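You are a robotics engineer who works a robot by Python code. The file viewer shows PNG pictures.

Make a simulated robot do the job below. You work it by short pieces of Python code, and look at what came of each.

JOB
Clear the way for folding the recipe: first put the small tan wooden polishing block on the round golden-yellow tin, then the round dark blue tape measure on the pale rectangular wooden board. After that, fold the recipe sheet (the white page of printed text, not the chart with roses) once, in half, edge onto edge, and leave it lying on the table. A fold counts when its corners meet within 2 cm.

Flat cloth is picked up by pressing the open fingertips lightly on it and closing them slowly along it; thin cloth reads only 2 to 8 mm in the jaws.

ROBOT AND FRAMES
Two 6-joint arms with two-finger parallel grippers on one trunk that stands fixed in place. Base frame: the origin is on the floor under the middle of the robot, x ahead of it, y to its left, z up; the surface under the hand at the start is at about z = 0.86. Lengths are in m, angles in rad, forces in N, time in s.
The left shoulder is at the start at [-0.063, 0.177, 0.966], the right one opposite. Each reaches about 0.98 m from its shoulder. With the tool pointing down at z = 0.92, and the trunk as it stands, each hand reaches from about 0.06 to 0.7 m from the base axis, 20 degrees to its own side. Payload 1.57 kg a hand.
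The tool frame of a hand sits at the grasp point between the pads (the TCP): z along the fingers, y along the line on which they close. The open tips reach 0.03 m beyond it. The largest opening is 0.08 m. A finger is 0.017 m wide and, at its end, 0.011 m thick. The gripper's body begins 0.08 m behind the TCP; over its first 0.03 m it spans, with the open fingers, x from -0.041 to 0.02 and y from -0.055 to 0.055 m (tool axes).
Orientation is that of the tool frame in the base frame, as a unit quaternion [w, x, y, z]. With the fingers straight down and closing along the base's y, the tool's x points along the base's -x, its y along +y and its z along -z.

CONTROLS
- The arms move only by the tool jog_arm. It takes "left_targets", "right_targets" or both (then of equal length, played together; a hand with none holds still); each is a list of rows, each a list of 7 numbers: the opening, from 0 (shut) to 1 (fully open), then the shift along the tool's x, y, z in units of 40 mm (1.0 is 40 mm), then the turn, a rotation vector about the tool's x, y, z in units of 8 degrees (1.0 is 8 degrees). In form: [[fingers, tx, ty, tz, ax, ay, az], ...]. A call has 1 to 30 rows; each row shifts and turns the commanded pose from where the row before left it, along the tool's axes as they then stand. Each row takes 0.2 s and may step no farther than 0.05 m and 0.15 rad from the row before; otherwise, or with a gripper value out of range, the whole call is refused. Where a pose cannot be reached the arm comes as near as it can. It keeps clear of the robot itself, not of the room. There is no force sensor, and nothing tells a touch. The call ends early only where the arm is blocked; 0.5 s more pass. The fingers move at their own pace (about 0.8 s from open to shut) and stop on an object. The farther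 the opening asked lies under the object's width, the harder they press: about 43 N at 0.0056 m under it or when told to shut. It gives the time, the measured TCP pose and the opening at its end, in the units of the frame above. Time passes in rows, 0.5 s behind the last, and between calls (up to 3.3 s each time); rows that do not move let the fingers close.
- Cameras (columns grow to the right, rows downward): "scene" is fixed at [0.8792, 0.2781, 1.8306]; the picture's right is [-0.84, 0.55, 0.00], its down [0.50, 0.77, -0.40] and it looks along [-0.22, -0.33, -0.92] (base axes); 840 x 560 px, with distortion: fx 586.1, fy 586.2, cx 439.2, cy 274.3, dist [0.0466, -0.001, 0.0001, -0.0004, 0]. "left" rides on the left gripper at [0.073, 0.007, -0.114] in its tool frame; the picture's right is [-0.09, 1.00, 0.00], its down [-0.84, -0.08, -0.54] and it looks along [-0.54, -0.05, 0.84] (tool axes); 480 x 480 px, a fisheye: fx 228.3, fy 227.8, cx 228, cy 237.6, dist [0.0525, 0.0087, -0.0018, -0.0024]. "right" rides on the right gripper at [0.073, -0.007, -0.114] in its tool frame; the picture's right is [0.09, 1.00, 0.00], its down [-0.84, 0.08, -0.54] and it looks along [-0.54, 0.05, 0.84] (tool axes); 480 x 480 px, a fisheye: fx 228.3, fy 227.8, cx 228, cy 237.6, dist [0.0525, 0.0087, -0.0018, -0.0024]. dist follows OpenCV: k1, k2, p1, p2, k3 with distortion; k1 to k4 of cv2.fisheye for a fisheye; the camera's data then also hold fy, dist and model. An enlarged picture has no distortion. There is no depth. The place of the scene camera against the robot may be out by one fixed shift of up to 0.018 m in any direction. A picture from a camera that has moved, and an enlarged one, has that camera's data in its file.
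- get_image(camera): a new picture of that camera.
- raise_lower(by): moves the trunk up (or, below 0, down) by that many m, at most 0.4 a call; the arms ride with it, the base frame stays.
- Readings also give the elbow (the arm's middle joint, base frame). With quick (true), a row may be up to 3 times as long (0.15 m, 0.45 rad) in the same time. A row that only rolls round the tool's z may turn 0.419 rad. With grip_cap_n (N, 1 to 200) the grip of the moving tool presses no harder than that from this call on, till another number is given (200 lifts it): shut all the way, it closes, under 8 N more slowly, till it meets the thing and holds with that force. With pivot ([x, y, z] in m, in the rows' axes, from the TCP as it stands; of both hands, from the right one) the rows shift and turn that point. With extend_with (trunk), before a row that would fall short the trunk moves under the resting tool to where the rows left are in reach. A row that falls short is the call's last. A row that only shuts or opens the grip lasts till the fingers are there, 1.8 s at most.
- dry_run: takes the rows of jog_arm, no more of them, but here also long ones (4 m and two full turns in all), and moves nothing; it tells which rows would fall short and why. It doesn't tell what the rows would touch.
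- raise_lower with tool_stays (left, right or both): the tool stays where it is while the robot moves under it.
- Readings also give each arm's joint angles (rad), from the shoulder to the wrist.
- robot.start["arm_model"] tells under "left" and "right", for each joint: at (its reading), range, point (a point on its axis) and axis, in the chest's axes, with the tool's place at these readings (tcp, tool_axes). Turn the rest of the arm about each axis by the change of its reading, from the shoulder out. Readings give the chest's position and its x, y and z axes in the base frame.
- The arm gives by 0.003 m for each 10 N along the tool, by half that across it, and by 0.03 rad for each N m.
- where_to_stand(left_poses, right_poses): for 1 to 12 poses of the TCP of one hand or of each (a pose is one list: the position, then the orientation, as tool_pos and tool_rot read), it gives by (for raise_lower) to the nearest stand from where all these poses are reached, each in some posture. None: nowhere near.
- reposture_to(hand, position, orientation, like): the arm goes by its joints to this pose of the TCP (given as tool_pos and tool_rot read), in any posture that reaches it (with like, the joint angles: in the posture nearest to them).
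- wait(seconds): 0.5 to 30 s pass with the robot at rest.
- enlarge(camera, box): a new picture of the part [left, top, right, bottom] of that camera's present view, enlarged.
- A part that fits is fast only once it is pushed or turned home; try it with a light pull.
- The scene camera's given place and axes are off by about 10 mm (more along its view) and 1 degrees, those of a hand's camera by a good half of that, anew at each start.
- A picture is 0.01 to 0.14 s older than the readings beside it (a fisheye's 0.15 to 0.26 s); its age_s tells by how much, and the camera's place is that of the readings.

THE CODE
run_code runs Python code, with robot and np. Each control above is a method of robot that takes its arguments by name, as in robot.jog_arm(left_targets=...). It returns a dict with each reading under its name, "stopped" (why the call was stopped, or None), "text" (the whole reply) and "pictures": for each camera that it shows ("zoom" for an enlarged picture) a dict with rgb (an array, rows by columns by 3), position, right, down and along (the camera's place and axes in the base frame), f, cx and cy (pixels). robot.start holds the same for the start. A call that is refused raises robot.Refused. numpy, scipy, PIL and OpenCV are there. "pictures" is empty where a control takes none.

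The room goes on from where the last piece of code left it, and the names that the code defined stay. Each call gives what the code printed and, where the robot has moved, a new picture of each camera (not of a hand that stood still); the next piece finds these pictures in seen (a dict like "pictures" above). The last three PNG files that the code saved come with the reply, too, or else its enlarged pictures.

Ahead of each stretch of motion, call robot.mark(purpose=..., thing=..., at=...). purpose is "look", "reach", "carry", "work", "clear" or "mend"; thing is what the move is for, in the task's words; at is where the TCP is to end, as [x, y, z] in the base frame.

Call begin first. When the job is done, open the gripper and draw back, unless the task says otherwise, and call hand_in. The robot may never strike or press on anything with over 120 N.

Request:
begin()

```text
The code runs in /workdir/runs/start0.
clock: 0.0
left_tool_pos: [0.4713, 0.1443, 1.1609]
left_tool_rot: [0.0, 0.0, 1.0, 0.0]
left_width: 0.0801
left_joint angles: [-0.068, 0.271, 0.0, 1.021, -0.01, 1.41, 0.07]
left_elbow: [0.0785, 0.169, 1.274]
right_tool_pos: [0.5163, -0.1795, 1.1226]
right_tool_rot: [0.001, 0.0, 1.0, -0.001]
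right_width: 0.0798
right_joint angles: [0.003, 0.391, 0.0, 1.087, 0.0, 1.41, -0.003]
right_elbow: [0.1184, -0.1749, 1.2577]
trunk travel left (down, up): [-0.25, 0.078]
chest position: [-0.0934, -0.0003, 0.9714]
chest axes: [[0.9871, -0.0002, -0.1601], [0.0002, 1.0, 0.0], [0.1601, 0.0, 0.9871]]
at 0 s; pictures: scene, right, left
```

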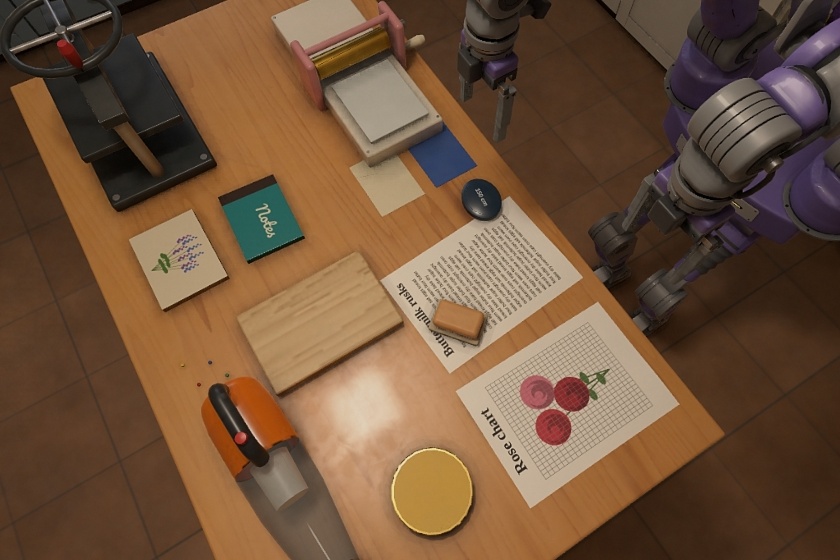

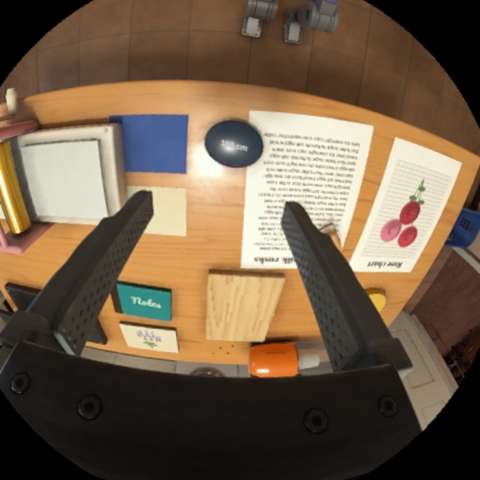

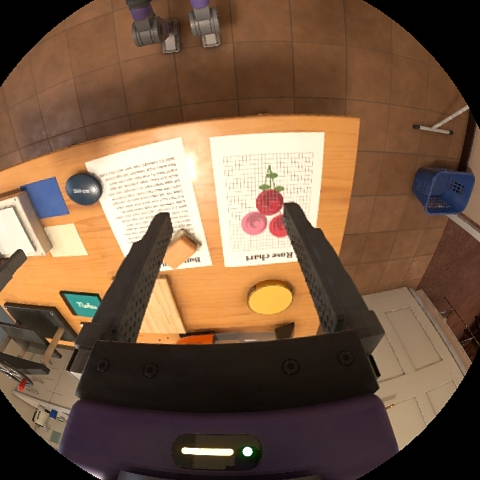

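```python
import numpy as np, cv2
from PIL import Image
s=robot.start
print(s.keys())
print(s['text'])
for k,p in s['pictures'].items():
    print(k,{a:(b if a!='rgb' else b.shape) for a,b in p.items()})
print(s['arm_model'])
z=robot.enlarge(camera='scene',box=[360,160,620,400])
print({a:(b if a!='rgb' else b.shape) for a,b in z['pictures']['zoom'].items()})
print(z['text'])
```

```text
dict_keys(['stopped', 'text', 'clock', 'left_tool_pos', 'left_tool_rot', 'left_width', 'left_joint angles', 'left_elbow', 'right_tool_pos', 'right_tool_rot', 'right_width', 'right_joint angles', 'right_elbow', 'trunk travel left (down, up)', 'chest position', 'chest axes', 'pictures', 'arm_model'])
clock: 0.0
left_tool_pos: [0.4713, 0.1443, 1.1609]
left_tool_rot: [0.0, 0.0, 1.0, 0.0]
left_width: 0.0801
left_joint angles: [-0.068, 0.271, 0.0, 1.021, -0.01, 1.41, 0.07]
left_elbow: [0.0785, 0.169, 1.274]
right_tool_pos: [0.5163, -0.1795, 1.1226]
right_tool_rot: [0.001, 0.0, 1.0, -0.001]
right_width: 0.0798
right_joint angles: [0.003, 0.391, 0.0, 1.087, 0.0, 1.41, -0.003]
right_elbow: [0.1184, -0.1749, 1.2577]
trunk travel left (down, up): [-0.25, 0.078]
chest position: [-0.0934, -0.0003, 0.9714]
chest axes: [[0.9871, -0.0002, -0.1601], [0.0002, 1.0, 0.0], [0.1601, 0.0, 0.9871]]
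scene {'position': array([0.8792, 0.2781, 1.8306]), 'right': array([-0.8375,  0.5465,  0.    ]), 'down': array([ 0.5012,  0.7681, -0.3985]), 'along': array([-0.2178, -0.3337, -0.9172]), 'f': 586.1, 'cx': 439.2, 'cy': 274.3, 'fy': 586.2, 'dist': array([ 0.0466, -0.001 ,  0.0001, -0.0004,  0.    ]), 'model': 'radial', 'age_s': 0.042, 'rgb': (560, 840, 3)}
right {'position': array([ 0.4426, -0.1846,  1.2359]), 'right': array([-0.0925,  0.9957, -0.001 ]), 'down': array([0.8372, 0.0783, 0.5413]), 'along': array([ 0.539 ,  0.0493, -0.8408]), 'f': 228.3, 'cx': 228.0, 'cy': 237.6, 'fy': 227.8, 'dist': array([ 0.0525,  0.0087, -0.0018, -0.0024]), 'model': 'fisheye', 'age_s': 0.192, 'rgb': (480, 480, 3)}
left {'position': array([0.3982, 0.1506, 1.276 ]), 'right': array([ 9.180e-02,  9.958e-01, -1.000e-04]), 'down': array([ 0.8364, -0.0771,  0.5426]), 'along': array([ 0.5403, -0.0498, -0.84  ]), 'f': 228.3, 'cx': 228.0, 'cy': 237.6, 'fy': 227.8, 'dist': array([ 0.0525,  0.0087, -0.0018, -0.0024]), 'model': 'fisheye', 'age_s': 0.248, 'rgb': (480, 480, 3)}
{'left': {'at': [-0.06894, 0.27035, 0.0, 1.02067, -0.01117, 1.4104, 0.06964], 'range': [[-2.25147, 2.25147], [-0.90757, 1.46608], [0.0, 0.0], [0.48869, 2.9147], [-2.86234, 2.86234], [-2.00713, 2.00713], [-3.00197, 3.00197]], 'point': [[0.03, 0.1766, -0.1619], [0.03, 0.1766, 0.0], [0.0574, 0.1747, 0.0992], [0.1215, 0.1702, 0.3307], [0.3909, 0.1517, 0.4963], [0.4906, 0.1448, 0.4963], [0.5011, 0.1448, 0.4322]], 'axis': [[0.0, 0.0, 1.0], [0.0, 0.0, 0.0], [0.0, 0.0, 0.0], [0.0, 0.0, 0.0], [-0.9976, 0.0689, 0.0], [0.0688, 0.9976, 0.0111], [-0.1601, 0.0001, 0.9871]], 'slides': [False, False, False, False, False, False, False], 'tcp': [0.5259, 0.1448, 0.2792], 'tool_axes': [[-0.9871, 0.0002, -0.1601], [0.0002, 1.0, 0.0], [0.1601, -0.0001,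 -0.9871]]}, 'right': {'at': [0.00401, 0.39183, 0.0, 1.08786, 0.00052, 1.40953, -0.00384], 'range': [[-2.25147, 2.25147], [-0.90757, 1.46608], [0.0, 0.0], [0.48869, 2.9147], [-2.86234, 2.86234], [-2.00713, 2.00713], [-3.00197, 3.00197]], 'point': [[0.03, -0.1766, -0.1619], [0.03, -0.1766, 0.0], [0.0693, -0.1767, 0.0952], [0.161, -0.1771, 0.3172], [0.4416, -0.1782, 0.4643], [0.5416, -0.1786, 0.4643], [0.552, -0.1786, 0.4002]], 'axis': [[0.0, 0.0, -1.0], [0.0, 0.0, 0.0], [0.0, 0.0, 0.0], [0.0, 0.0, 0.0], [1.0, -0.004, 0.0], [0.004, 1.0, 0.0006], [0.1605, 0.0, -0.987]], 'slides': [False, False, False, False, False, False, False], 'tcp': [0.5769, -0.1786, 0.2472], 'tool_axes': [[-0.987, 0.0002, -0.1605], [0.0002, 1.0, 0.0], [0.1605, 0.0, -0.987]]}}
{'position': array([0.8792, 0.2781, 1.8306]), 'right': array([-0.8375,  0.5465,  0.    ]), 'down': array([ 0.5012,  0.7681, -0.3985]), 'along': array([-0.2178, -0.3337, -0.9172]), 'f': 1381.1, 'cx': 301.0, 'cy': 268.7, 'age_s': 0.042, 'rgb': (564, 840, 3)}
2.36 times; it has an f, cx and cy of its own
at 0 s; pictures: 002_zoom.png
```

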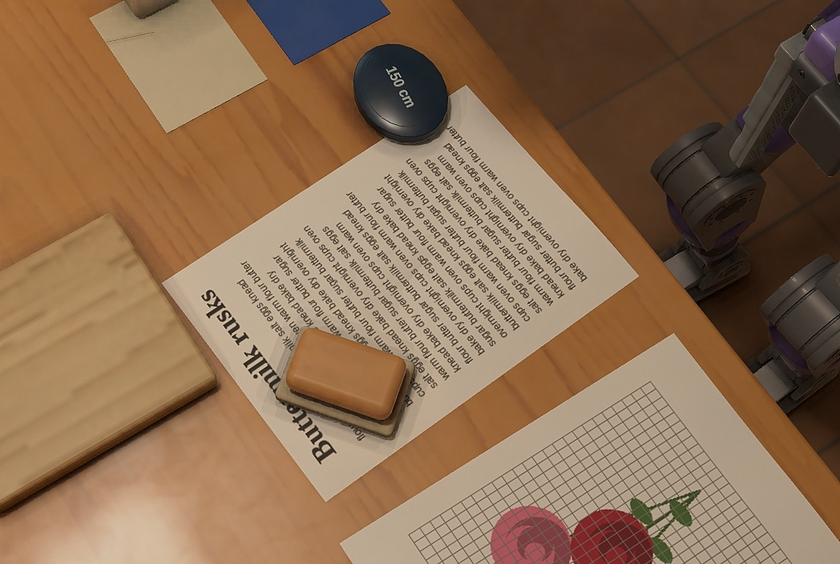

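```python
import os
P0={k:v for k,v in robot.start['pictures'].items()}
def show(pic,name,scale=1):
    im=pic['rgb'] if isinstance(pic,dict) else pic
    im=Image.fromarray(np.asarray(im).astype(np.uint8))
    if scale!=1: im=im.resize((int(im.width*scale),int(im.height*scale)),Image.LANCZOS)
    im.save(name)
def zoom(cam,box):
    return robot.enlarge(camera=cam,box=box)['pictures']['zoom']
def ray(p,u,v):
    f=p['f']; fy=p.get('fy',f)
    K=np.array([[f,0,p['cx']],[0,fy,p['cy']],[0,0,1.]])
    pts=np.array([[[u,v]]],float)
    if p.get('model')=='fisheye':
        xd=(u-p['cx'])/f; yd=(v-p['cy'])/fy
        td=np.hypot(xd,yd); k=p['dist']; t=td
        for i in range(30):
            t2=t*t
            t-= (t*(1+k[0]*t2+k[1]*t2**2+k[2]*t2**3+k[3]*t2**4)-td)/(1+3*k[0]*t2+5*k[1]*t2**2+7*k[2]*t2**3+9*k[3]*t2**4)
        d=np.array([np.sin(t)*xd/max(td,1e-9),np.sin(t)*yd/max(td,1e-9),np.cos(t)])
    elif p.get('model')=='radial':
        x,y=cv2.undistortPoints(pts,K,np.asarray(p['dist']))[0,0]; d=np.array([x,y,1])
    else:
        d=np.array([(u-p['cx'])/f,(v-p['cy'])/fy,1])
    w=d[0]*np.asarray(p['right'])+d[1]*np.asarray(p['down'])+d[2]*np.asarray(p['along'])
    return np.asarray(p['position'],float),w/np.linalg.norm(w)
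def hit(p,u,v,z):
    o,d=ray(p,u,v); return o+d*(z-o[2])/d[2]
def proj(p,X):
    X=np.asarray(X,float)-p['position']
    c=np.array([X@p['right'],X@p['down'],X@p['along']])
    f=p['f']; fy=p.get('fy',f)
    if p.get('model')=='fisheye':
        r=np.hypot(c[0],c[1]); t=np.arctan2(r,c[2]); k=p['dist']; t2=t*t
        td=t*(1+k[0]*t2+k[1]*t2**2+k[2]*t2**3+k[3]*t2**4)
        return np.array([p['cx']+f*td*c[0]/max(r,1e-9),p['cy']+fy*td*c[1]/max(r,1e-9)])
    x,y=c[0]/c[2],c[1]/c[2]
    if p.get('model')=='radial':
        k1,k2,p1,p2,k3=p['dist']; r2=x*x+y*y; g=1+k1*r2+k2*r2**2+k3*r2**3
        x,y=x*g+2*p1*x*y+p2*(r2+2*x*x), y*g+p1*(r2+2*y*y)+2*p2*x*y
    return np.array([p['cx']+f*x,p['cy']+fy*y])
def tri(obs):
    A=np.zeros((3,3));b=np.zeros(3)
    rs=[ray(*o) for o in obs]
    for o,d in rs:
        M=np.eye(3)-np.outer(d,d);A+=M;b+=M@o
    X=np.linalg.solve(A,b)
    return X,[round(float(np.linalg.norm((np.eye(3)-np.outer(d,d))@(X-o))),4) for o,d in rs]
np.set_printoptions(precision=4,suppress=True,linewidth=150)
Z={}
Z['s_block']=zoom('scene',[410,280,510,360])
Z['s_tape']=zoom('scene',[440,165,540,240])
Z['s_tin']=zoom('scene',[370,435,500,545])
for k in Z: show(Z[k],k+'.png')
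```

```text
at 0 s; pictures: s_block.png, s_tape.png, s_tin.png
```

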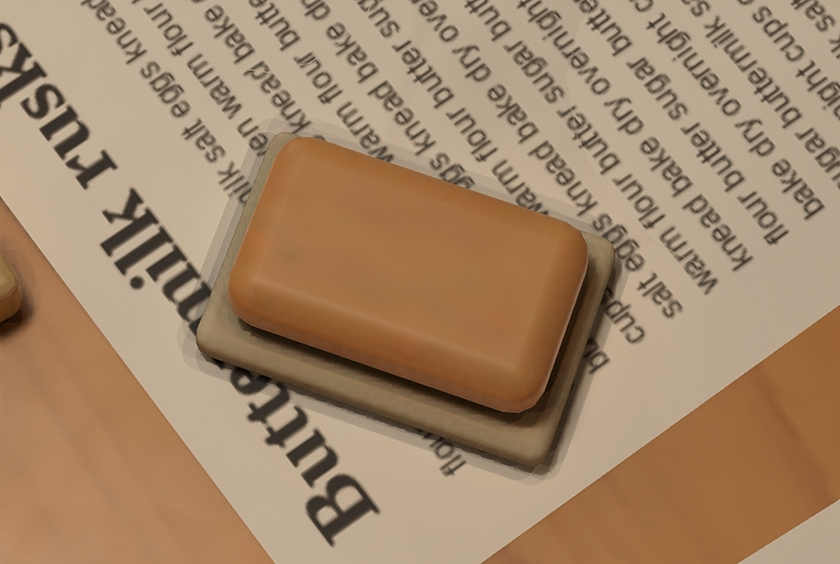

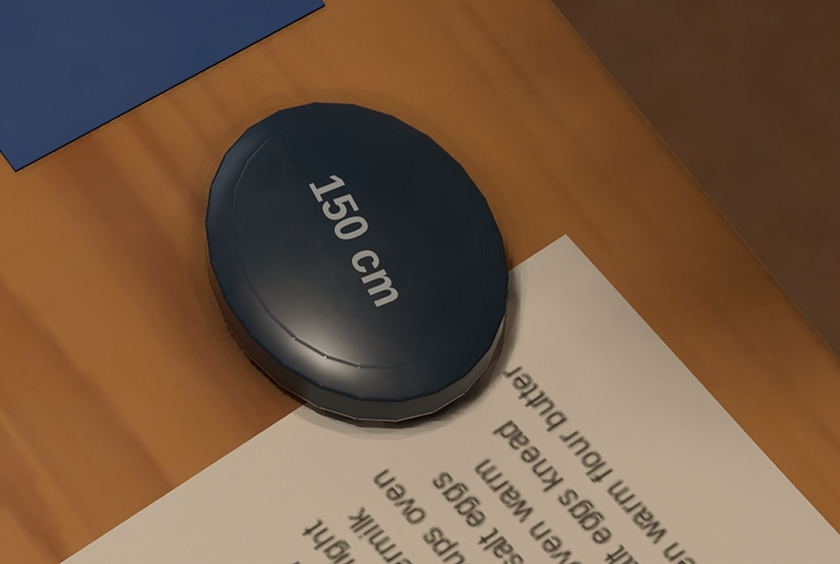

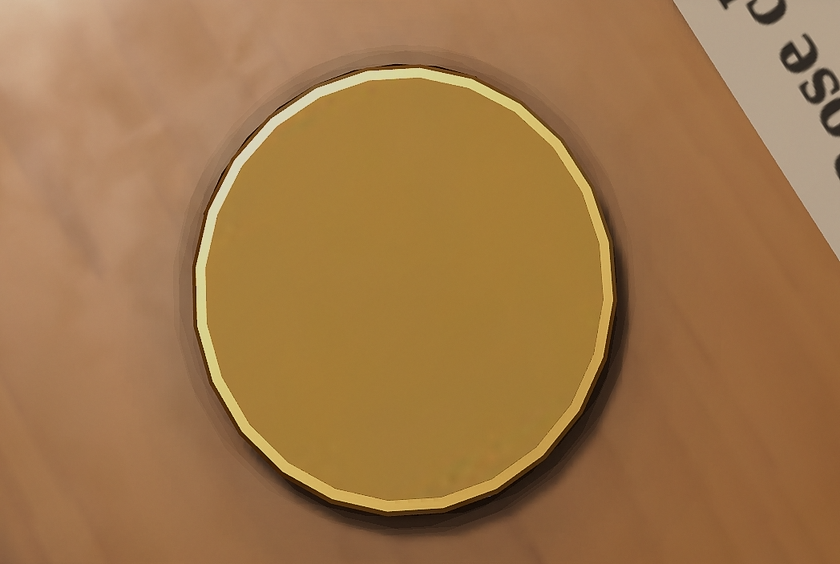

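```python
Z['l_sheet']=zoom('left',[60,120,240,300])
Z['r_sheet']=zoom('right',[190,100,390,300])
Z['l_tin']=zoom('left',[200,110,370,330])
for k in ['l_sheet','r_sheet','l_tin']: show(Z[k],k+'.png'); print(k,{a:(b if a!='rgb' else b.shape) for a,b in Z[k].items()})
```

```text
l_sheet {'position': array([0.3982, 0.1506, 1.276 ]), 'right': array([ 0.0918,  0.9958, -0.0001]), 'down': array([ 0.8364, -0.0771,  0.5426]), 'along': array([ 0.5403, -0.0498, -0.84  ]), 'f': 474.0, 'cx': 452.8, 'cy': 320.0, 'age_s': 0.248, 'rgb': (480, 480, 3)}
r_sheet {'position': array([ 0.4426, -0.1846,  1.2359]), 'right': array([-0.0925,  0.9957, -0.001 ]), 'down': array([0.8372, 0.0783, 0.5413]), 'along': array([ 0.539 ,  0.0493, -0.8408]), 'f': 424.5, 'cx': 79.3, 'cy': 340.6, 'age_s': 0.192, 'rgb': (480, 480, 3)}
l_tin {'position': array([0.3982, 0.1506, 1.276 ]), 'right': array([ 0.0918,  0.9958, -0.0001]), 'down': array([ 0.8364, -0.0771,  0.5426]), 'along': array([ 0.5403, -0.0498, -0.84  ]), 'f': 407.0, 'cx': 109.3, 'cy': 284.3, 'age_s': 0.248, 'rgb': (480, 480, 3)}
at 0 s; pictures: l_sheet.png, r_sheet.png, l_tin.png
```

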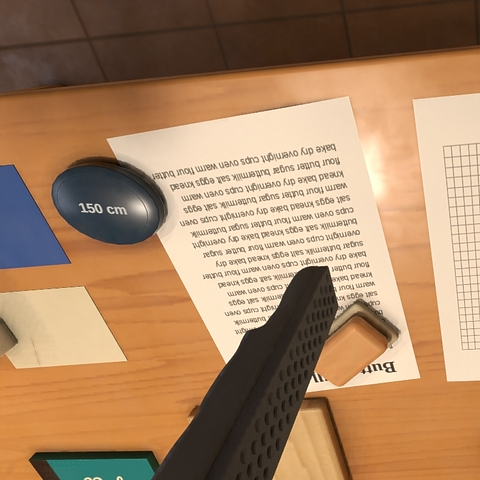

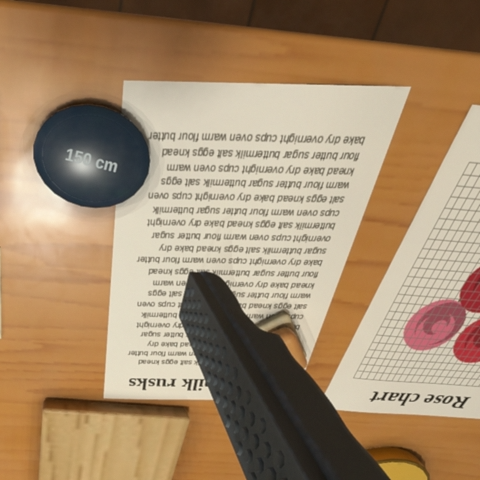

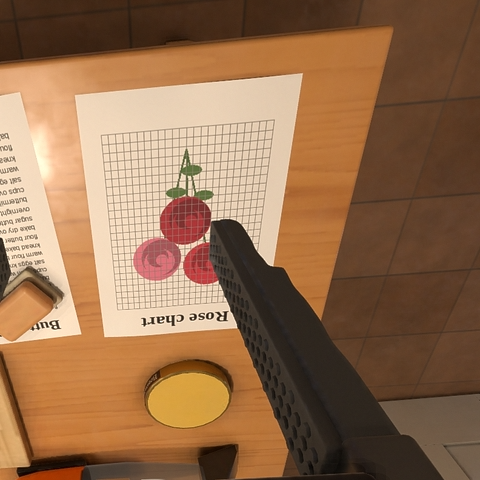

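```python
Z['s_sheet']=z['pictures']['zoom']
S=Z['s_sheet'];L=Z['l_sheet'];R=Z['r_sheet'];LT=Z['l_tin']
obs={'A':[(S,465,86),(L,107,138),(R,123,81)],
'B':[(S,638,275),(L,348,97),(R,411,87)],
'C':[(S,328,501),(L,420,378)],
'D':[(S,163,284),(R,104,398)],
'rose_nr':[(S,674,334),(LT,75,95),(R,472,105)],
'rose_nl':[(P0['scene'],679,404),(LT,302,73)],
'rose_fr':[(S,340,544),(LT,104,337),(R,327,410)],
'tablecorner':[(P0['scene'],724,433),(LT,394,26)],
'tapetop':[(Z['s_tape'],355,240),(L,103,209),(R,91,162)],
'tin':[(Z['s_tin'],404,290),(LT,188,399)],
}
for k,o in obs.items():
    print(k,tri(o), 'LR', tri(o[1:]) if len(o)==3 else '')
    print('    ',[hit(*q,0.86) for q in o])
```

```text
A (array([ 0.4514, -0.1453,  0.8582]), [0.0076, 0.0074, 0.0066]) LR (array([ 0.4538, -0.1499,  0.8552]), [0.0056, 0.0056])
     [array([ 0.4486, -0.1378,  0.86  ]), array([ 0.4586, -0.1457,  0.86  ]), array([ 0.4482, -0.1513,  0.86  ])]
B (array([0.4383, 0.0663, 0.8646]), [0.0048, 0.008, 0.0067]) LR (array([0.4386, 0.0628, 0.8688]), [0.0067, 0.0067])
     [array([0.4358, 0.0702, 0.86  ]), array([0.4463, 0.0618, 0.86  ]), array([0.4318, 0.0673, 0.86  ])]
C (array([0.7327, 0.0859, 0.8687]), [0.0027, 0.0027]) LR 
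     [array([0.7314, 0.087 , 0.86  ]), array([0.7404, 0.0817, 0.86  ])]
D (array([ 0.7476, -0.1237,  0.869 ]), [0.0058, 0.0058]) LR 
     [array([ 0.7438, -0.1219,  0.86  ]), array([ 0.7593, -0.1269,  0.86  ])]
rose_nr (array([0.4454, 0.1182, 0.8644]), [0.0052, 0.0081, 0.0065]) LR (array([0.4452, 0.1134, 0.8707]), [0.0063, 0.0063])
     [array([0.4434, 0.1228, 0.86  ]), array([0.4529, 0.1133, 0.86  ]), array([0.4389, 0.1205, 0.86  ])]
rose_nl (array([0.4508, 0.3273, 0.8604]), [0.006, 0.006]) LR 
     [array([0.4469, 0.3323, 0.86  ]), array([0.4537, 0.3218, 0.86  ])]
rose_fr (array([0.7398, 0.1179, 0.8748]), [0.004, 0.0063, 0.0046]) LR (array([0.7294, 0.1136, 0.8854]), [0.0021, 0.0021])
     [array([0.7414, 0.1173, 0.86  ]), array([0.7481, 0.1113, 0.86  ]), array([0.7531, 0.1365, 0.86  ])]
tablecorner (array([0.4214, 0.4013, 0.8572]), [0.005, 0.005]) LR 
     [array([0.4188, 0.4047, 0.86  ]), array([0.4241, 0.3949, 0.86  ])]
tapetop (array([ 0.5053, -0.1634,  0.8794]), [0.0077, 0.0062, 0.0067]) LR (array([ 0.5094, -0.1691,  0.8727]), [0.0041, 0.0041])
     [array([ 0.493, -0.166,  0.86 ]), array([ 0.5172, -0.1792,  0.86  ]), array([ 0.5074, -0.1692,  0.86  ])]
tin (array([0.8589, 0.2235, 0.8766]), [0.0027, 0.0027]) LR 
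     [array([0.858 , 0.2253, 0.86  ]), array([0.8788, 0.2239, 0.86  ])]
at 0 s; pictures: none, as the robot has not moved
```

```python
Z['s_rhand']=zoom('scene',[430,50,550,150])
Z['r_fing']=zoom('right',[110,160,330,300])
Z['l_fing']=zoom('left',[130,170,330,290])
for k in ['s_rhand','r_fing','l_fing']: show(Z[k],k+'.png',1 if k[0]=='s' else 2); print(k,{a:(b if a!='rgb' else b.shape) for a,b in Z[k].items()})
from scipy.spatial.transform import Rotation as Rot
def q2R(q): return Rot.from_quat([q[1],q[2],q[3],q[0]]).as_matrix()
def R2q(Rm):
    q=Rot.from_matrix(Rm).as_quat(); return [q[3],q[0],q[1],q[2]]
st=robot.start
for h,k in [('right','s_rhand'),('right','r_fing'),('left','l_fing')]:
    p=np.array(st[h+'_tool_pos']);Rm=q2R(st[h+'_tool_rot'])
    for sy in (-1,1):
        print(k,sy,[proj(Z[k],p+Rm@np.array([x,sy*y,0.03])).round(1)*(1 if k[0]=='s' else 2) for x in(-0.0085,0.0085) for y in (0.04,0.051)])
```

```text
s_rhand {'position': array([0.8792, 0.2781, 1.8306]), 'right': array([-0.8375,  0.5465,  0.    ]), 'down': array([ 0.5012,  0.7681, -0.3985]), 'along': array([-0.2178, -0.3337, -0.9172]), 'f': 3343.1, 'cx': 131.2, 'cy': 1270.5, 'age_s': 0.042, 'rgb': (564, 840, 3)}
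r_fing {'position': array([ 0.4426, -0.1846,  1.2359]), 'right': array([-0.0925,  0.9957, -0.001 ]), 'down': array([0.8372, 0.0783, 0.5413]), 'along': array([ 0.539 ,  0.0493, -0.8408]), 'f': 448.5, 'cx': 259.7, 'cy': 257.4, 'age_s': 0.192, 'rgb': (480, 480, 3)}
l_fing {'position': array([0.3982, 0.1506, 1.276 ]), 'right': array([ 0.0918,  0.9958, -0.0001]), 'down': array([ 0.8364, -0.0771,  0.5426]), 'along': array([ 0.5403, -0.0498, -0.84  ]), 'f': 504.5, 'cx': 234.5, 'cy': 258.8, 'age_s': 0.248, 'rgb': (480, 480, 3)}
s_rhand -1 [array([221.3, 304.7]), array([199.2, 277.9]), array([272.4, 277.8]), array([250.2, 251.2])]
s_rhand 1 [array([387.5, 506.2]), array([411.2, 534.8]), array([439.5, 477.6]), array([463.3, 506.1])]
r_fing -1 [array([286.8, 452.2]), array([225.6, 447.2]), array([282.2, 365.4]), array([217.2, 359.8])]
r_fing 1 [array([720. , 486.8]), array([778. , 491.4]), array([740.6, 404.4]), array([801.8, 409.6])]
l_fing -1 [array([237.6, 476.2]), array([172.8, 481.4]), array([214.2, 383.6]), array([146. , 389.4])]
l_fing 1 [array([721.2, 437.2]), array([789.6, 431.8]), array([726., 340.]), array([798.4, 333.8])]
at 0 s; pictures: s_rhand.png, r_fing.png, l_fing.png
```

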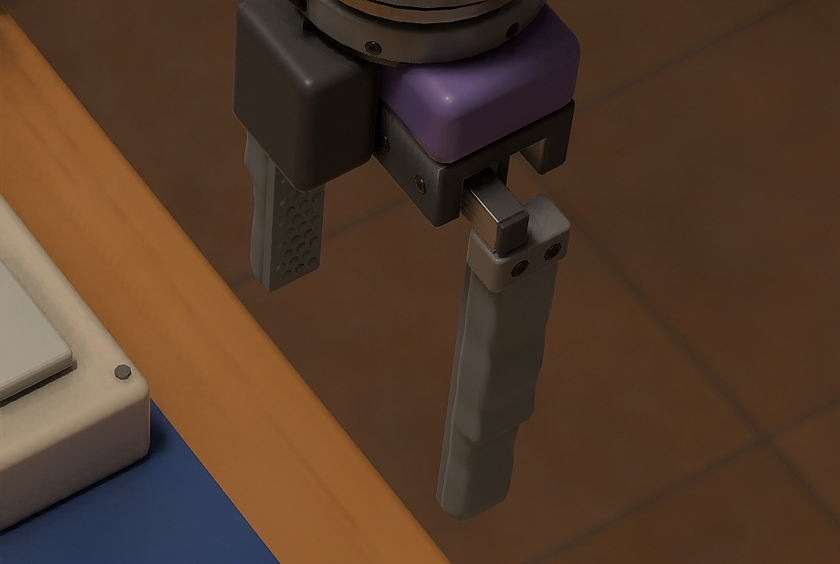

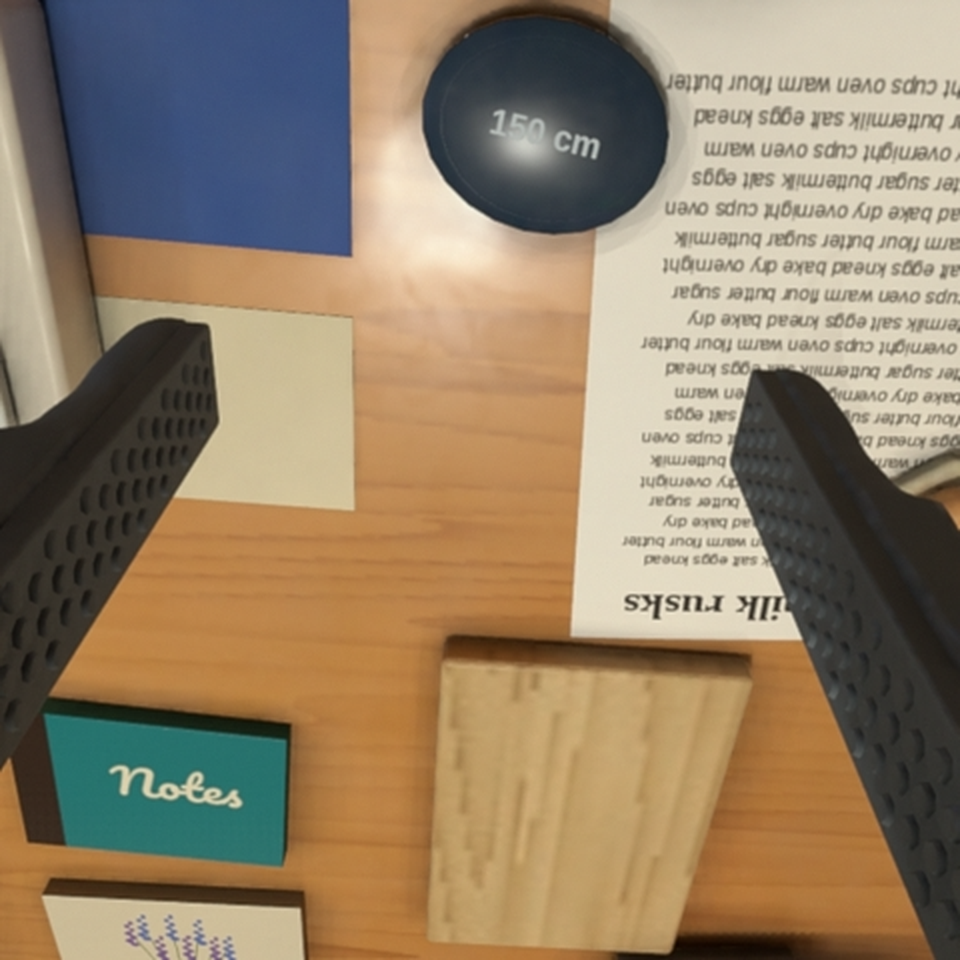

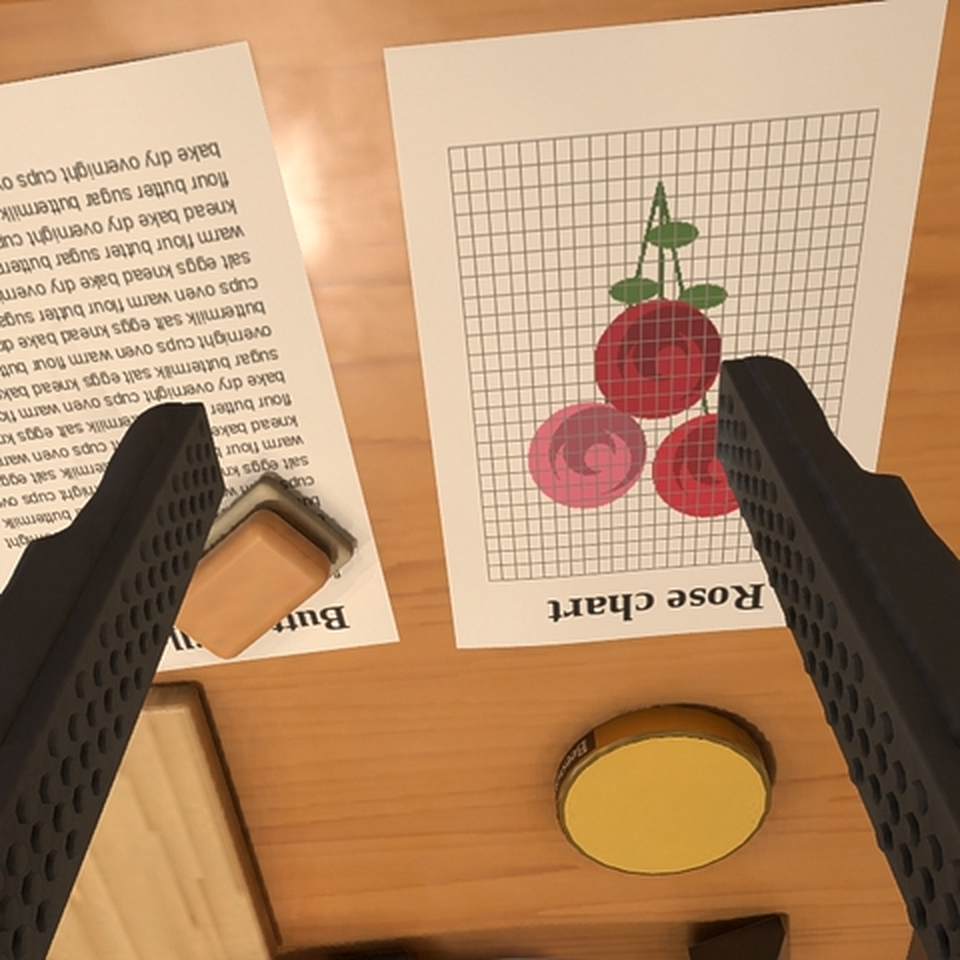

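```python
from scipy.optimize import least_squares
for k in Z: Z[k]['cam']={'s':'scene','l':'left','r':'right'}[k[0]]
for k in P0: P0[k]['cam']=k
CAL={c:np.zeros(6) for c in ['scene','left','right']}
def cor(p,cal=None):
    c=(cal or CAL)[p['cam']]
    M=np.array([p['right'],p['down'],p['along']]).T
    U,_,Vt=np.linalg.svd(M);M=U@Vt
    M2=M@Rot.from_rotvec(c[:3]).as_matrix()
    q=dict(p);q['position']=np.asarray(p['position'])+M@c[3:];q['right'],q['down'],q['along']=M2.T
    return q
def projN(p,X):
    X=np.asarray(X,float)-p['position']
    c=np.stack([X@p['right'],X@p['down'],X@p['along']],-1)
    f=p['f']; fy=p.get('fy',f)
    if p.get('model')=='fisheye':
        r=np.hypot(c[...,0],c[...,1]); t=np.arctan2(r,c[...,2]); k=p['dist']; t2=t*t
        td=t*(1+k[0]*t2+k[1]*t2**2+k[2]*t2**3+k[3]*t2**4);r=np.maximum(r,1e-9)
        return np.stack([p['cx']+f*td*c[...,0]/r,p['cy']+fy*td*c[...,1]/r],-1)
    x,y=c[...,0]/c[...,2],c[...,1]/c[...,2]
    if p.get('model')=='radial':
        k1,k2,p1,p2,k3=p['dist']; r2=x*x+y*y; g=1+k1*r2+k2*r2**2+k3*r2**3
        x,y=x*g+2*p1*x*y+p2*(r2+2*x*x), y*g+p1*(r2+2*y*y)+2*p2*x*y
    return np.stack([p['cx']+f*x,p['cy']+fy*y],-1)
def ortho(p,x0,x1,y0,y1,z,res=0.0005):
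    # picture: up = +x, left = +y
    xs=np.arange(x1,x0,-res);ys=np.arange(y1,y0,-res)
    G=np.stack([xs[:,None]+0*ys[None],0*xs[:,None]+ys[None],np.full((len(xs),len(ys)),z)],-1)
    uv=projN(cor(p),G).astype(np.float32)
    return cv2.remap(np.asarray(p['rgb']).astype(np.uint8),uv[...,0],uv[...,1],cv2.INTER_CUBIC),G
Z['s_rose']=zoom('scene',[445,290,735,520]);Z['s_rose']['cam']='scene'
Z['s_board']=zoom('scene',[210,120,490,400]);Z['s_board']['cam']='scene'
show(Z['s_rose'],'a.png');show(Z['s_board'],'b.png')
```

```text
at 0 s; pictures: a.png, b.png
```

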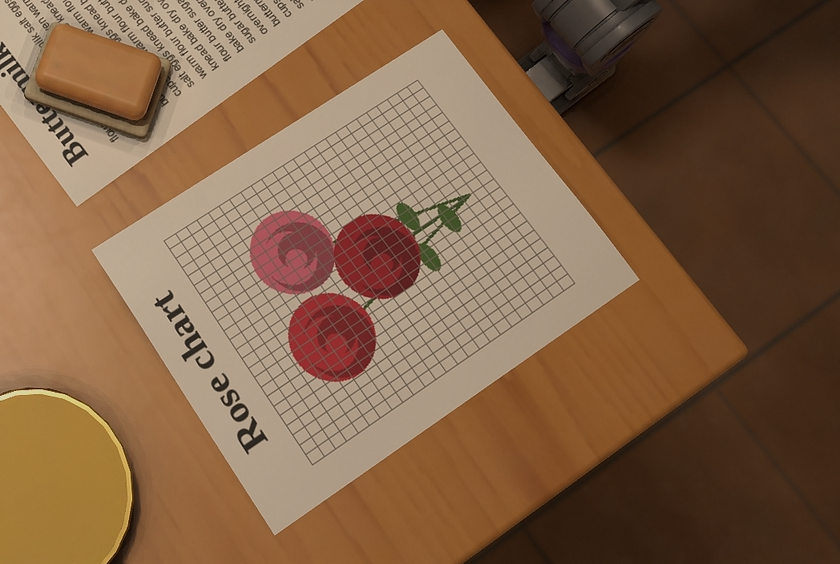

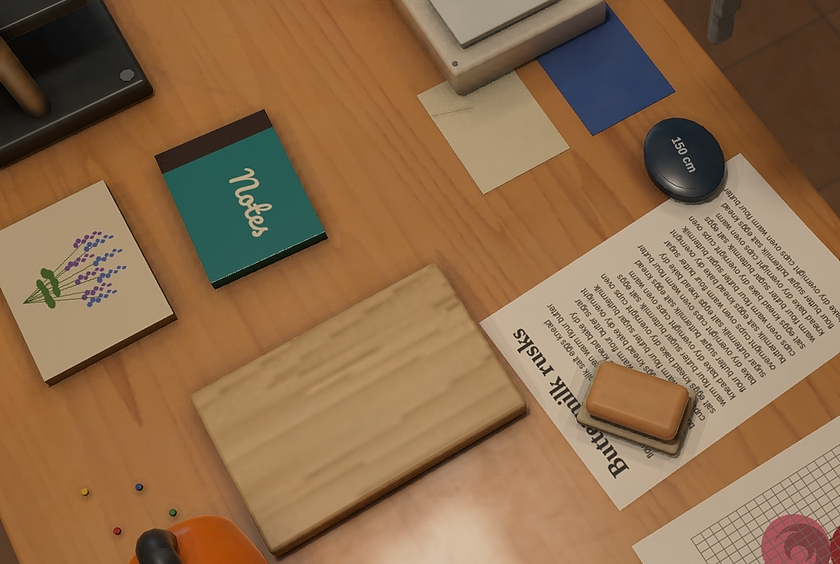

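```python
sr=Z['s_rose'];sb=Z['s_board'];lf=Z['l_fing'];rf=Z['r_fing']
PL={'A':[(S,465,86),(L,107,138),(R,123,81),(Z['s_tape'],566,234)],
'B':[(S,638,275),(L,348,97),(R,411,87),(lf,123.3,20.8)],
'C':[(S,328,501),(L,420,378),(lf,199.8,320.3)],
'D':[(S,163,284),(R,104,398),(rf,285.8,317.8)],
'rnr':[(sr,443,29),(LT,75,95),(R,472,105),(lf,191.8,23.8)],
'rnl':[(sr,639,280),(LT,302,73)],
'rfr':[(sr,92,250),(LT,104,337),(lf,228.3,323.8)],
'gnr':[(sr,418,80),(lf,223.8,73.8),(R,469,162)],
'gnl':[(sr,575,283),(lf,438.8,54.3)],
'gfr':[(sr,164,241),(lf,244.3,290.3),(R,354,379)],
'bfl':[(sb,593,135),(rf,175.8,127.8),(L,71,263)],
'bnl':[(sb,675,91),(L,13,165)],
'cnl':[(sb,569,148),(rf,176.3,158.8),(L,84,287)],
'cfl':[(sb,484,194),(rf,177.3,254.8),(L,128,361)]}
FR={'n1':[(sb,326,233),(rf,143.3,368.8)],'n2':[(sb,214,283),(rf,141.3,432.3)],
'tapetop':[(Z['s_tape'],355,240),(L,103,209),(R,91,162),(rf,272,67)]}
def toolpt(rd,h,v): return np.array(rd[h+'_tool_pos'])+q2R(rd[h+'_tool_rot'])@np.array(v)
KN=[] # (pic,u,v,reading,hand,sx,sy)
for (pic,h,pts) in [(rf,'right',[(208,324,1,-1),(219,423,-1,-1),(751,370,1,1),(731,462,-1,1)]),(lf,'left',[(203,403,1,-1),(223,490,-1,-1),(720,361,1,1),(717,452,-1,1)])]:
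    for u,v,sx,sy in pts: KN.append((pic,u/2-.25,v/2-.25,st,h,sx,sy))
for u,v,sx,sy in [(270,292,-1,-1),(319,266,1,-1),(437,497,-1,1)]: KN.append((Z['s_rhand'],u,v,st,'right',sx,sy))
def bundle(verbose=True):
    pk=list(PL);fk=list(FR)
    x0=np.concatenate([CAL['scene'],CAL['left'],CAL['right'],[0.86,0.0085,0.03]]+[hit(cor(PL[k][0][0]),*PL[k][0][1:],0.86)[:2] for k in pk]+[tri([(cor(a),b,c) for a,b,c in FR[k]])[0] for k in fk])
    def res(x,rep=False):
        cal={'scene':x[:6],'left':x[6:12],'right':x[12:18]};zt,hw,tz=x[18:21];r=[];i=21;P={};cache={}
        def C(p):
            if id(p) not in cache: cache[id(p)]=cor(p,cal)
            return cache[id(p)]
        for k in pk: P[k]=np.array([x[i],x[i+1],zt]);i+=2
        for k in fk: P[k]=x[i:i+3];i+=3
        for k in pk+fk:
            for p,u,v in (PL[k] if k in PL else FR[k]):
                e=projN(C(p),P[k])-[u,v]; sg=max(0.8,p['f']/1500)
                r+=list(e/sg)
                if rep and np.abs(e/sg).max()>1.5: print(k,p['cam'],e.round(1))
        for p,u,v,rd,h,sx,sy in KN:
            e=projN(C(p),toolpt(rd,h,[sx*hw,sy*rd[h+'_width']/2,tz]))-[u,v]
            r+=list(e/(2.0 if p['cam']!='scene' else max(1.5,p['f']/900)))
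            if rep: print('tip',p['cam'],e.round(1))
        r+=list(x[:3]/0.017)+list(x[3:6]/0.015)
        for j in (6,12): r+=list(x[j:j+3]/0.011)+list(x[j+3:j+6]/[0.005,0.005,0.012])
        r+=[(zt-0.86)/0.01,(hw-0.0085)/0.0005,(tz-0.03)/0.001]
        if rep: return cal,zt,P,hw,tz
        return np.array(r)
    so=least_squares(res,x0,loss='soft_l1',x_scale=0.01)
    cal,zt,P,hw,tz=res(so.x,True)
    cov=np.linalg.inv(so.jac.T@so.jac)
    print('cost',so.cost,'zt',zt,'+-',np.sqrt(cov[18,18]),hw,tz)
    for c in cal: print(c,cal[c])
    return cal,zt,P
cal,zt,P=bundle()
for k in P: print(k,P[k])
for a,b in ['AB','BC','CD','DA']: print(a,b,np.linalg.norm(P[a]-P[b]))
```

```text
A left [-0.2  1.2]
tapetop right [ 0.  -1.2]
tip right [1.  0.4]
tip right [0.5 0.6]
tip right [-0.4 -0.6]
tip right [-1.5  0.5]
tip left [ 0.2 -0.1]
tip left [1.5 0.1]
tip left [ 0.  -0.4]
tip left [-0.6  0. ]
tip scene [ 1.6 -1. ]
tip scene [ 1.4 -0. ]
tip scene [-0.9 -3.8]
cost 15.36662695064541 zt 0.8558286767870041 +- 0.0023399354663041242 0.008025006404024804 0.029888328624884955
scene [ 0.0026 -0.0114 -0.0109  0.0002  0.0053  0.0038]
left [-0.0004 -0.0013 -0.0021  0.0017 -0.0028  0.0015]
right [ 0.0176 -0.0062  0.005   0.0051  0.0051  0.0243]
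A [ 0.4589 -0.1469  0.8558]
B [0.4449 0.0625 0.8558]
C [0.74   0.0827 0.8558]
D [ 0.7547 -0.1267  0.8558]
rnr [0.4517 0.1139 0.8558]
rnl [0.4526 0.3237 0.8558]
rfr [0.7486 0.1126 0.8558]
gnr [0.49   0.1344 0.8558]
gnl [0.4904 0.3028 0.8558]
gfr [0.7048 0.1336 0.8558]
bfl [ 0.5664 -0.238   0.8558]
bnl [ 0.472  -0.2382  0.8558]
cnl [ 0.5928 -0.2383  0.8558]
cfl [ 0.6868 -0.2381  0.8558]
n1 [ 0.8299 -0.275   0.8667]
n2 [ 0.9373 -0.2831  0.8678]
tapetop [ 0.512  -0.1658  0.8737]
A B 0.20987780414977367
B C 0.2957523415058743
C D 0.2099256659370182
D A 0.29646618112682205
at 0 s; pictures: none, as the robot has not moved
```

```python
CAL.update(cal)
def T(*o): return tri([(cor(a),b,c) for a,b,c in o])
def H(p,u,v,z): return hit(cor(p),u,v,z)
Z['l_block']=zoom('left',[150,215,220,285]);Z['l_block']['cam']='left'
Z['l_tin2']=zoom('left',[235,265,305,335]);Z['l_tin2']['cam']='left'
Z['l_tape']=zoom('left',[55,160,115,220]);Z['l_tape']['cam']='left'
show(Z['l_block'],'a.png',1.5);show(Z['l_tin2'],'b.png',1.5);show(Z['l_tape'],'c.png',1.5)
print('tin',T((Z['s_tin'],404,290),(lf,664/2,804/2)))
print('board nr',T((sb,434,263),(rf,443/2,668/2)),'nl',T((sb,526,403),(rf,751/2,682/2)),'fr',T((sb,191,395),(rf,428/2,940/2)),'fl',T((sb,275,553),(rf,673/2,953/2)))
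print('block base',T((Z['s_block'],612,240),(lf,270/2,480/2)),T((Z['s_block'],548,455),(lf,353/2,545/2)))
print('block top',T((Z['s_block'],575,232),(lf,262/2,522/2)),T((Z['s_block'],525,385),(lf,328/2,572/2)),T((Z['s_block'],243,283),(lf,231/2,655/2)))
```

```text
tin (array([0.8644, 0.2232, 0.8699]), [0.0002, 0.0002])
board nr (array([ 0.7631, -0.1912,  0.8768]), [0.0005, 0.0005]) nl (array([ 0.7611, -0.0349,  0.8743]), [0.0002, 0.0002]) fr (array([ 0.9979, -0.1931,  0.8732]), [0.0012, 0.0012]) fl (array([ 0.9971, -0.0337,  0.8731]), [0.0004, 0.0004])
block base (array([0.6313, 0.0332, 0.8638]), [0.0025, 0.0025]) (array([0.674 , 0.0676, 0.8599]), [0.0007, 0.0007])
block top (array([0.6425, 0.031 , 0.8825]), [0.0019, 0.0019]) (array([0.6739, 0.0565, 0.882 ]), [0.002, 0.002]) (array([0.7177, 0.0002, 0.8858]), [0.0021, 0.0021])
at 0 s; pictures: a.png, b.png, c.png
```

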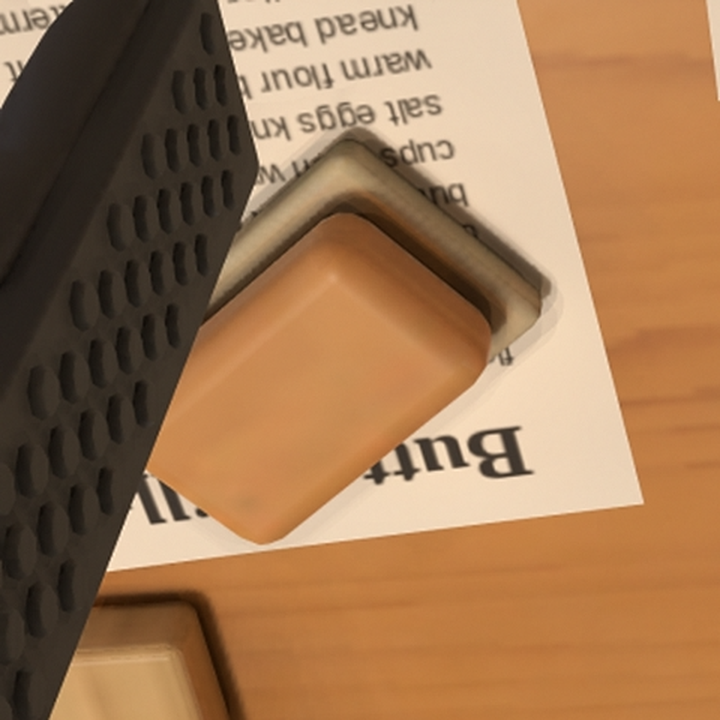

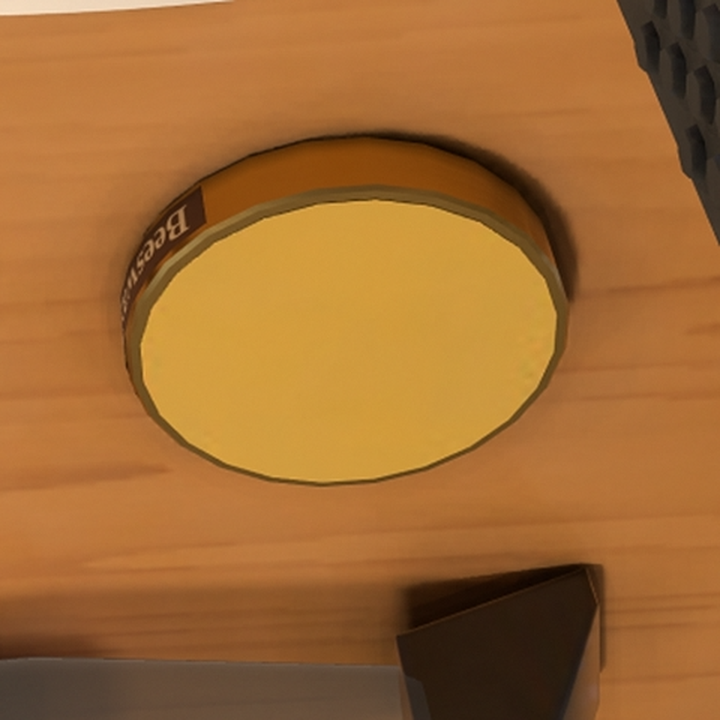

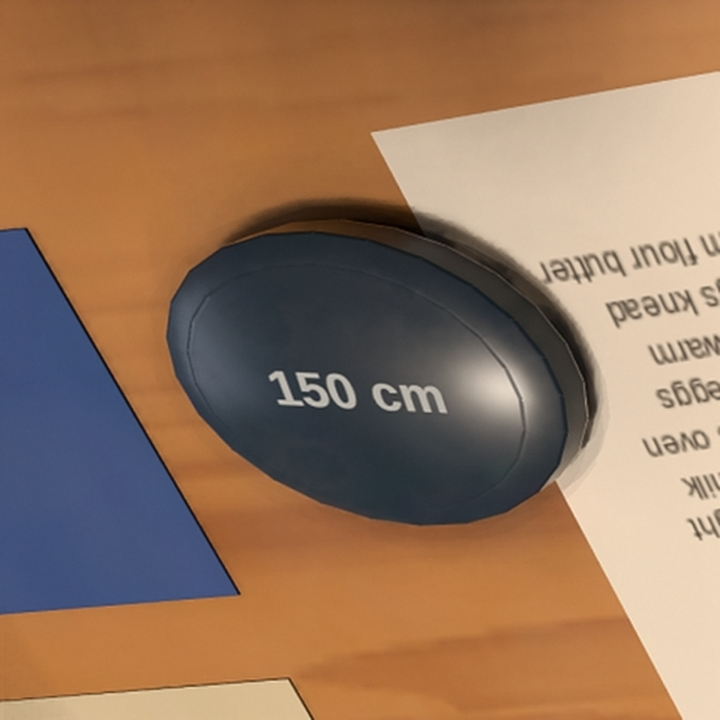

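```python
def grid(im,G,step=0.01):
    im=im.copy();xs=G[:,0,0];ys=G[0,:,1]
    for x in np.arange(np.ceil(xs[-1]/step)*step,xs[0],step):
        i=int(np.argmin(abs(xs-x)));cv2.line(im,(0,i),(8,i),(0,255,255),1);cv2.putText(im,'%.2f'%x,(9,i+4),0,0.35,(0,255,255),1)
    for y in np.arange(np.ceil(ys[-1]/step)*step,ys[0],step):
        j=int(np.argmin(abs(ys-y)));cv2.line(im,(j,0),(j,8),(0,255,255),1);cv2.putText(im,'%.2f'%y,(j-14,20),0,0.35,(0,255,255),1)
    return im
def orow(pics,c,half,z,res,step=0.01):
    return np.hstack([grid(*ortho(p,c[0]-half,c[0]+half,c[1]-half,c[1]+half,z,res),step) for p in pics])
show(np.vstack([orow([Z['s_tape'],Z['l_tape'],rf],(0.512,-0.166),0.05,zz,0.00025) for zz in (0.856,0.870)]),'a.png')
show(np.vstack([orow([Z['s_block'],Z['l_block']],(0.68,0.015),0.06,zz,0.00025) for zz in (0.858,0.884)]),'b.png')
show(np.vstack([orow([Z['s_tin'],Z['l_tin2']],(0.862,0.223),0.075,zz,0.0003,0.02) for zz in (0.856,0.873)]),'c.png')
```

```text
at 0 s; pictures: a.png, b.png, c.png
```

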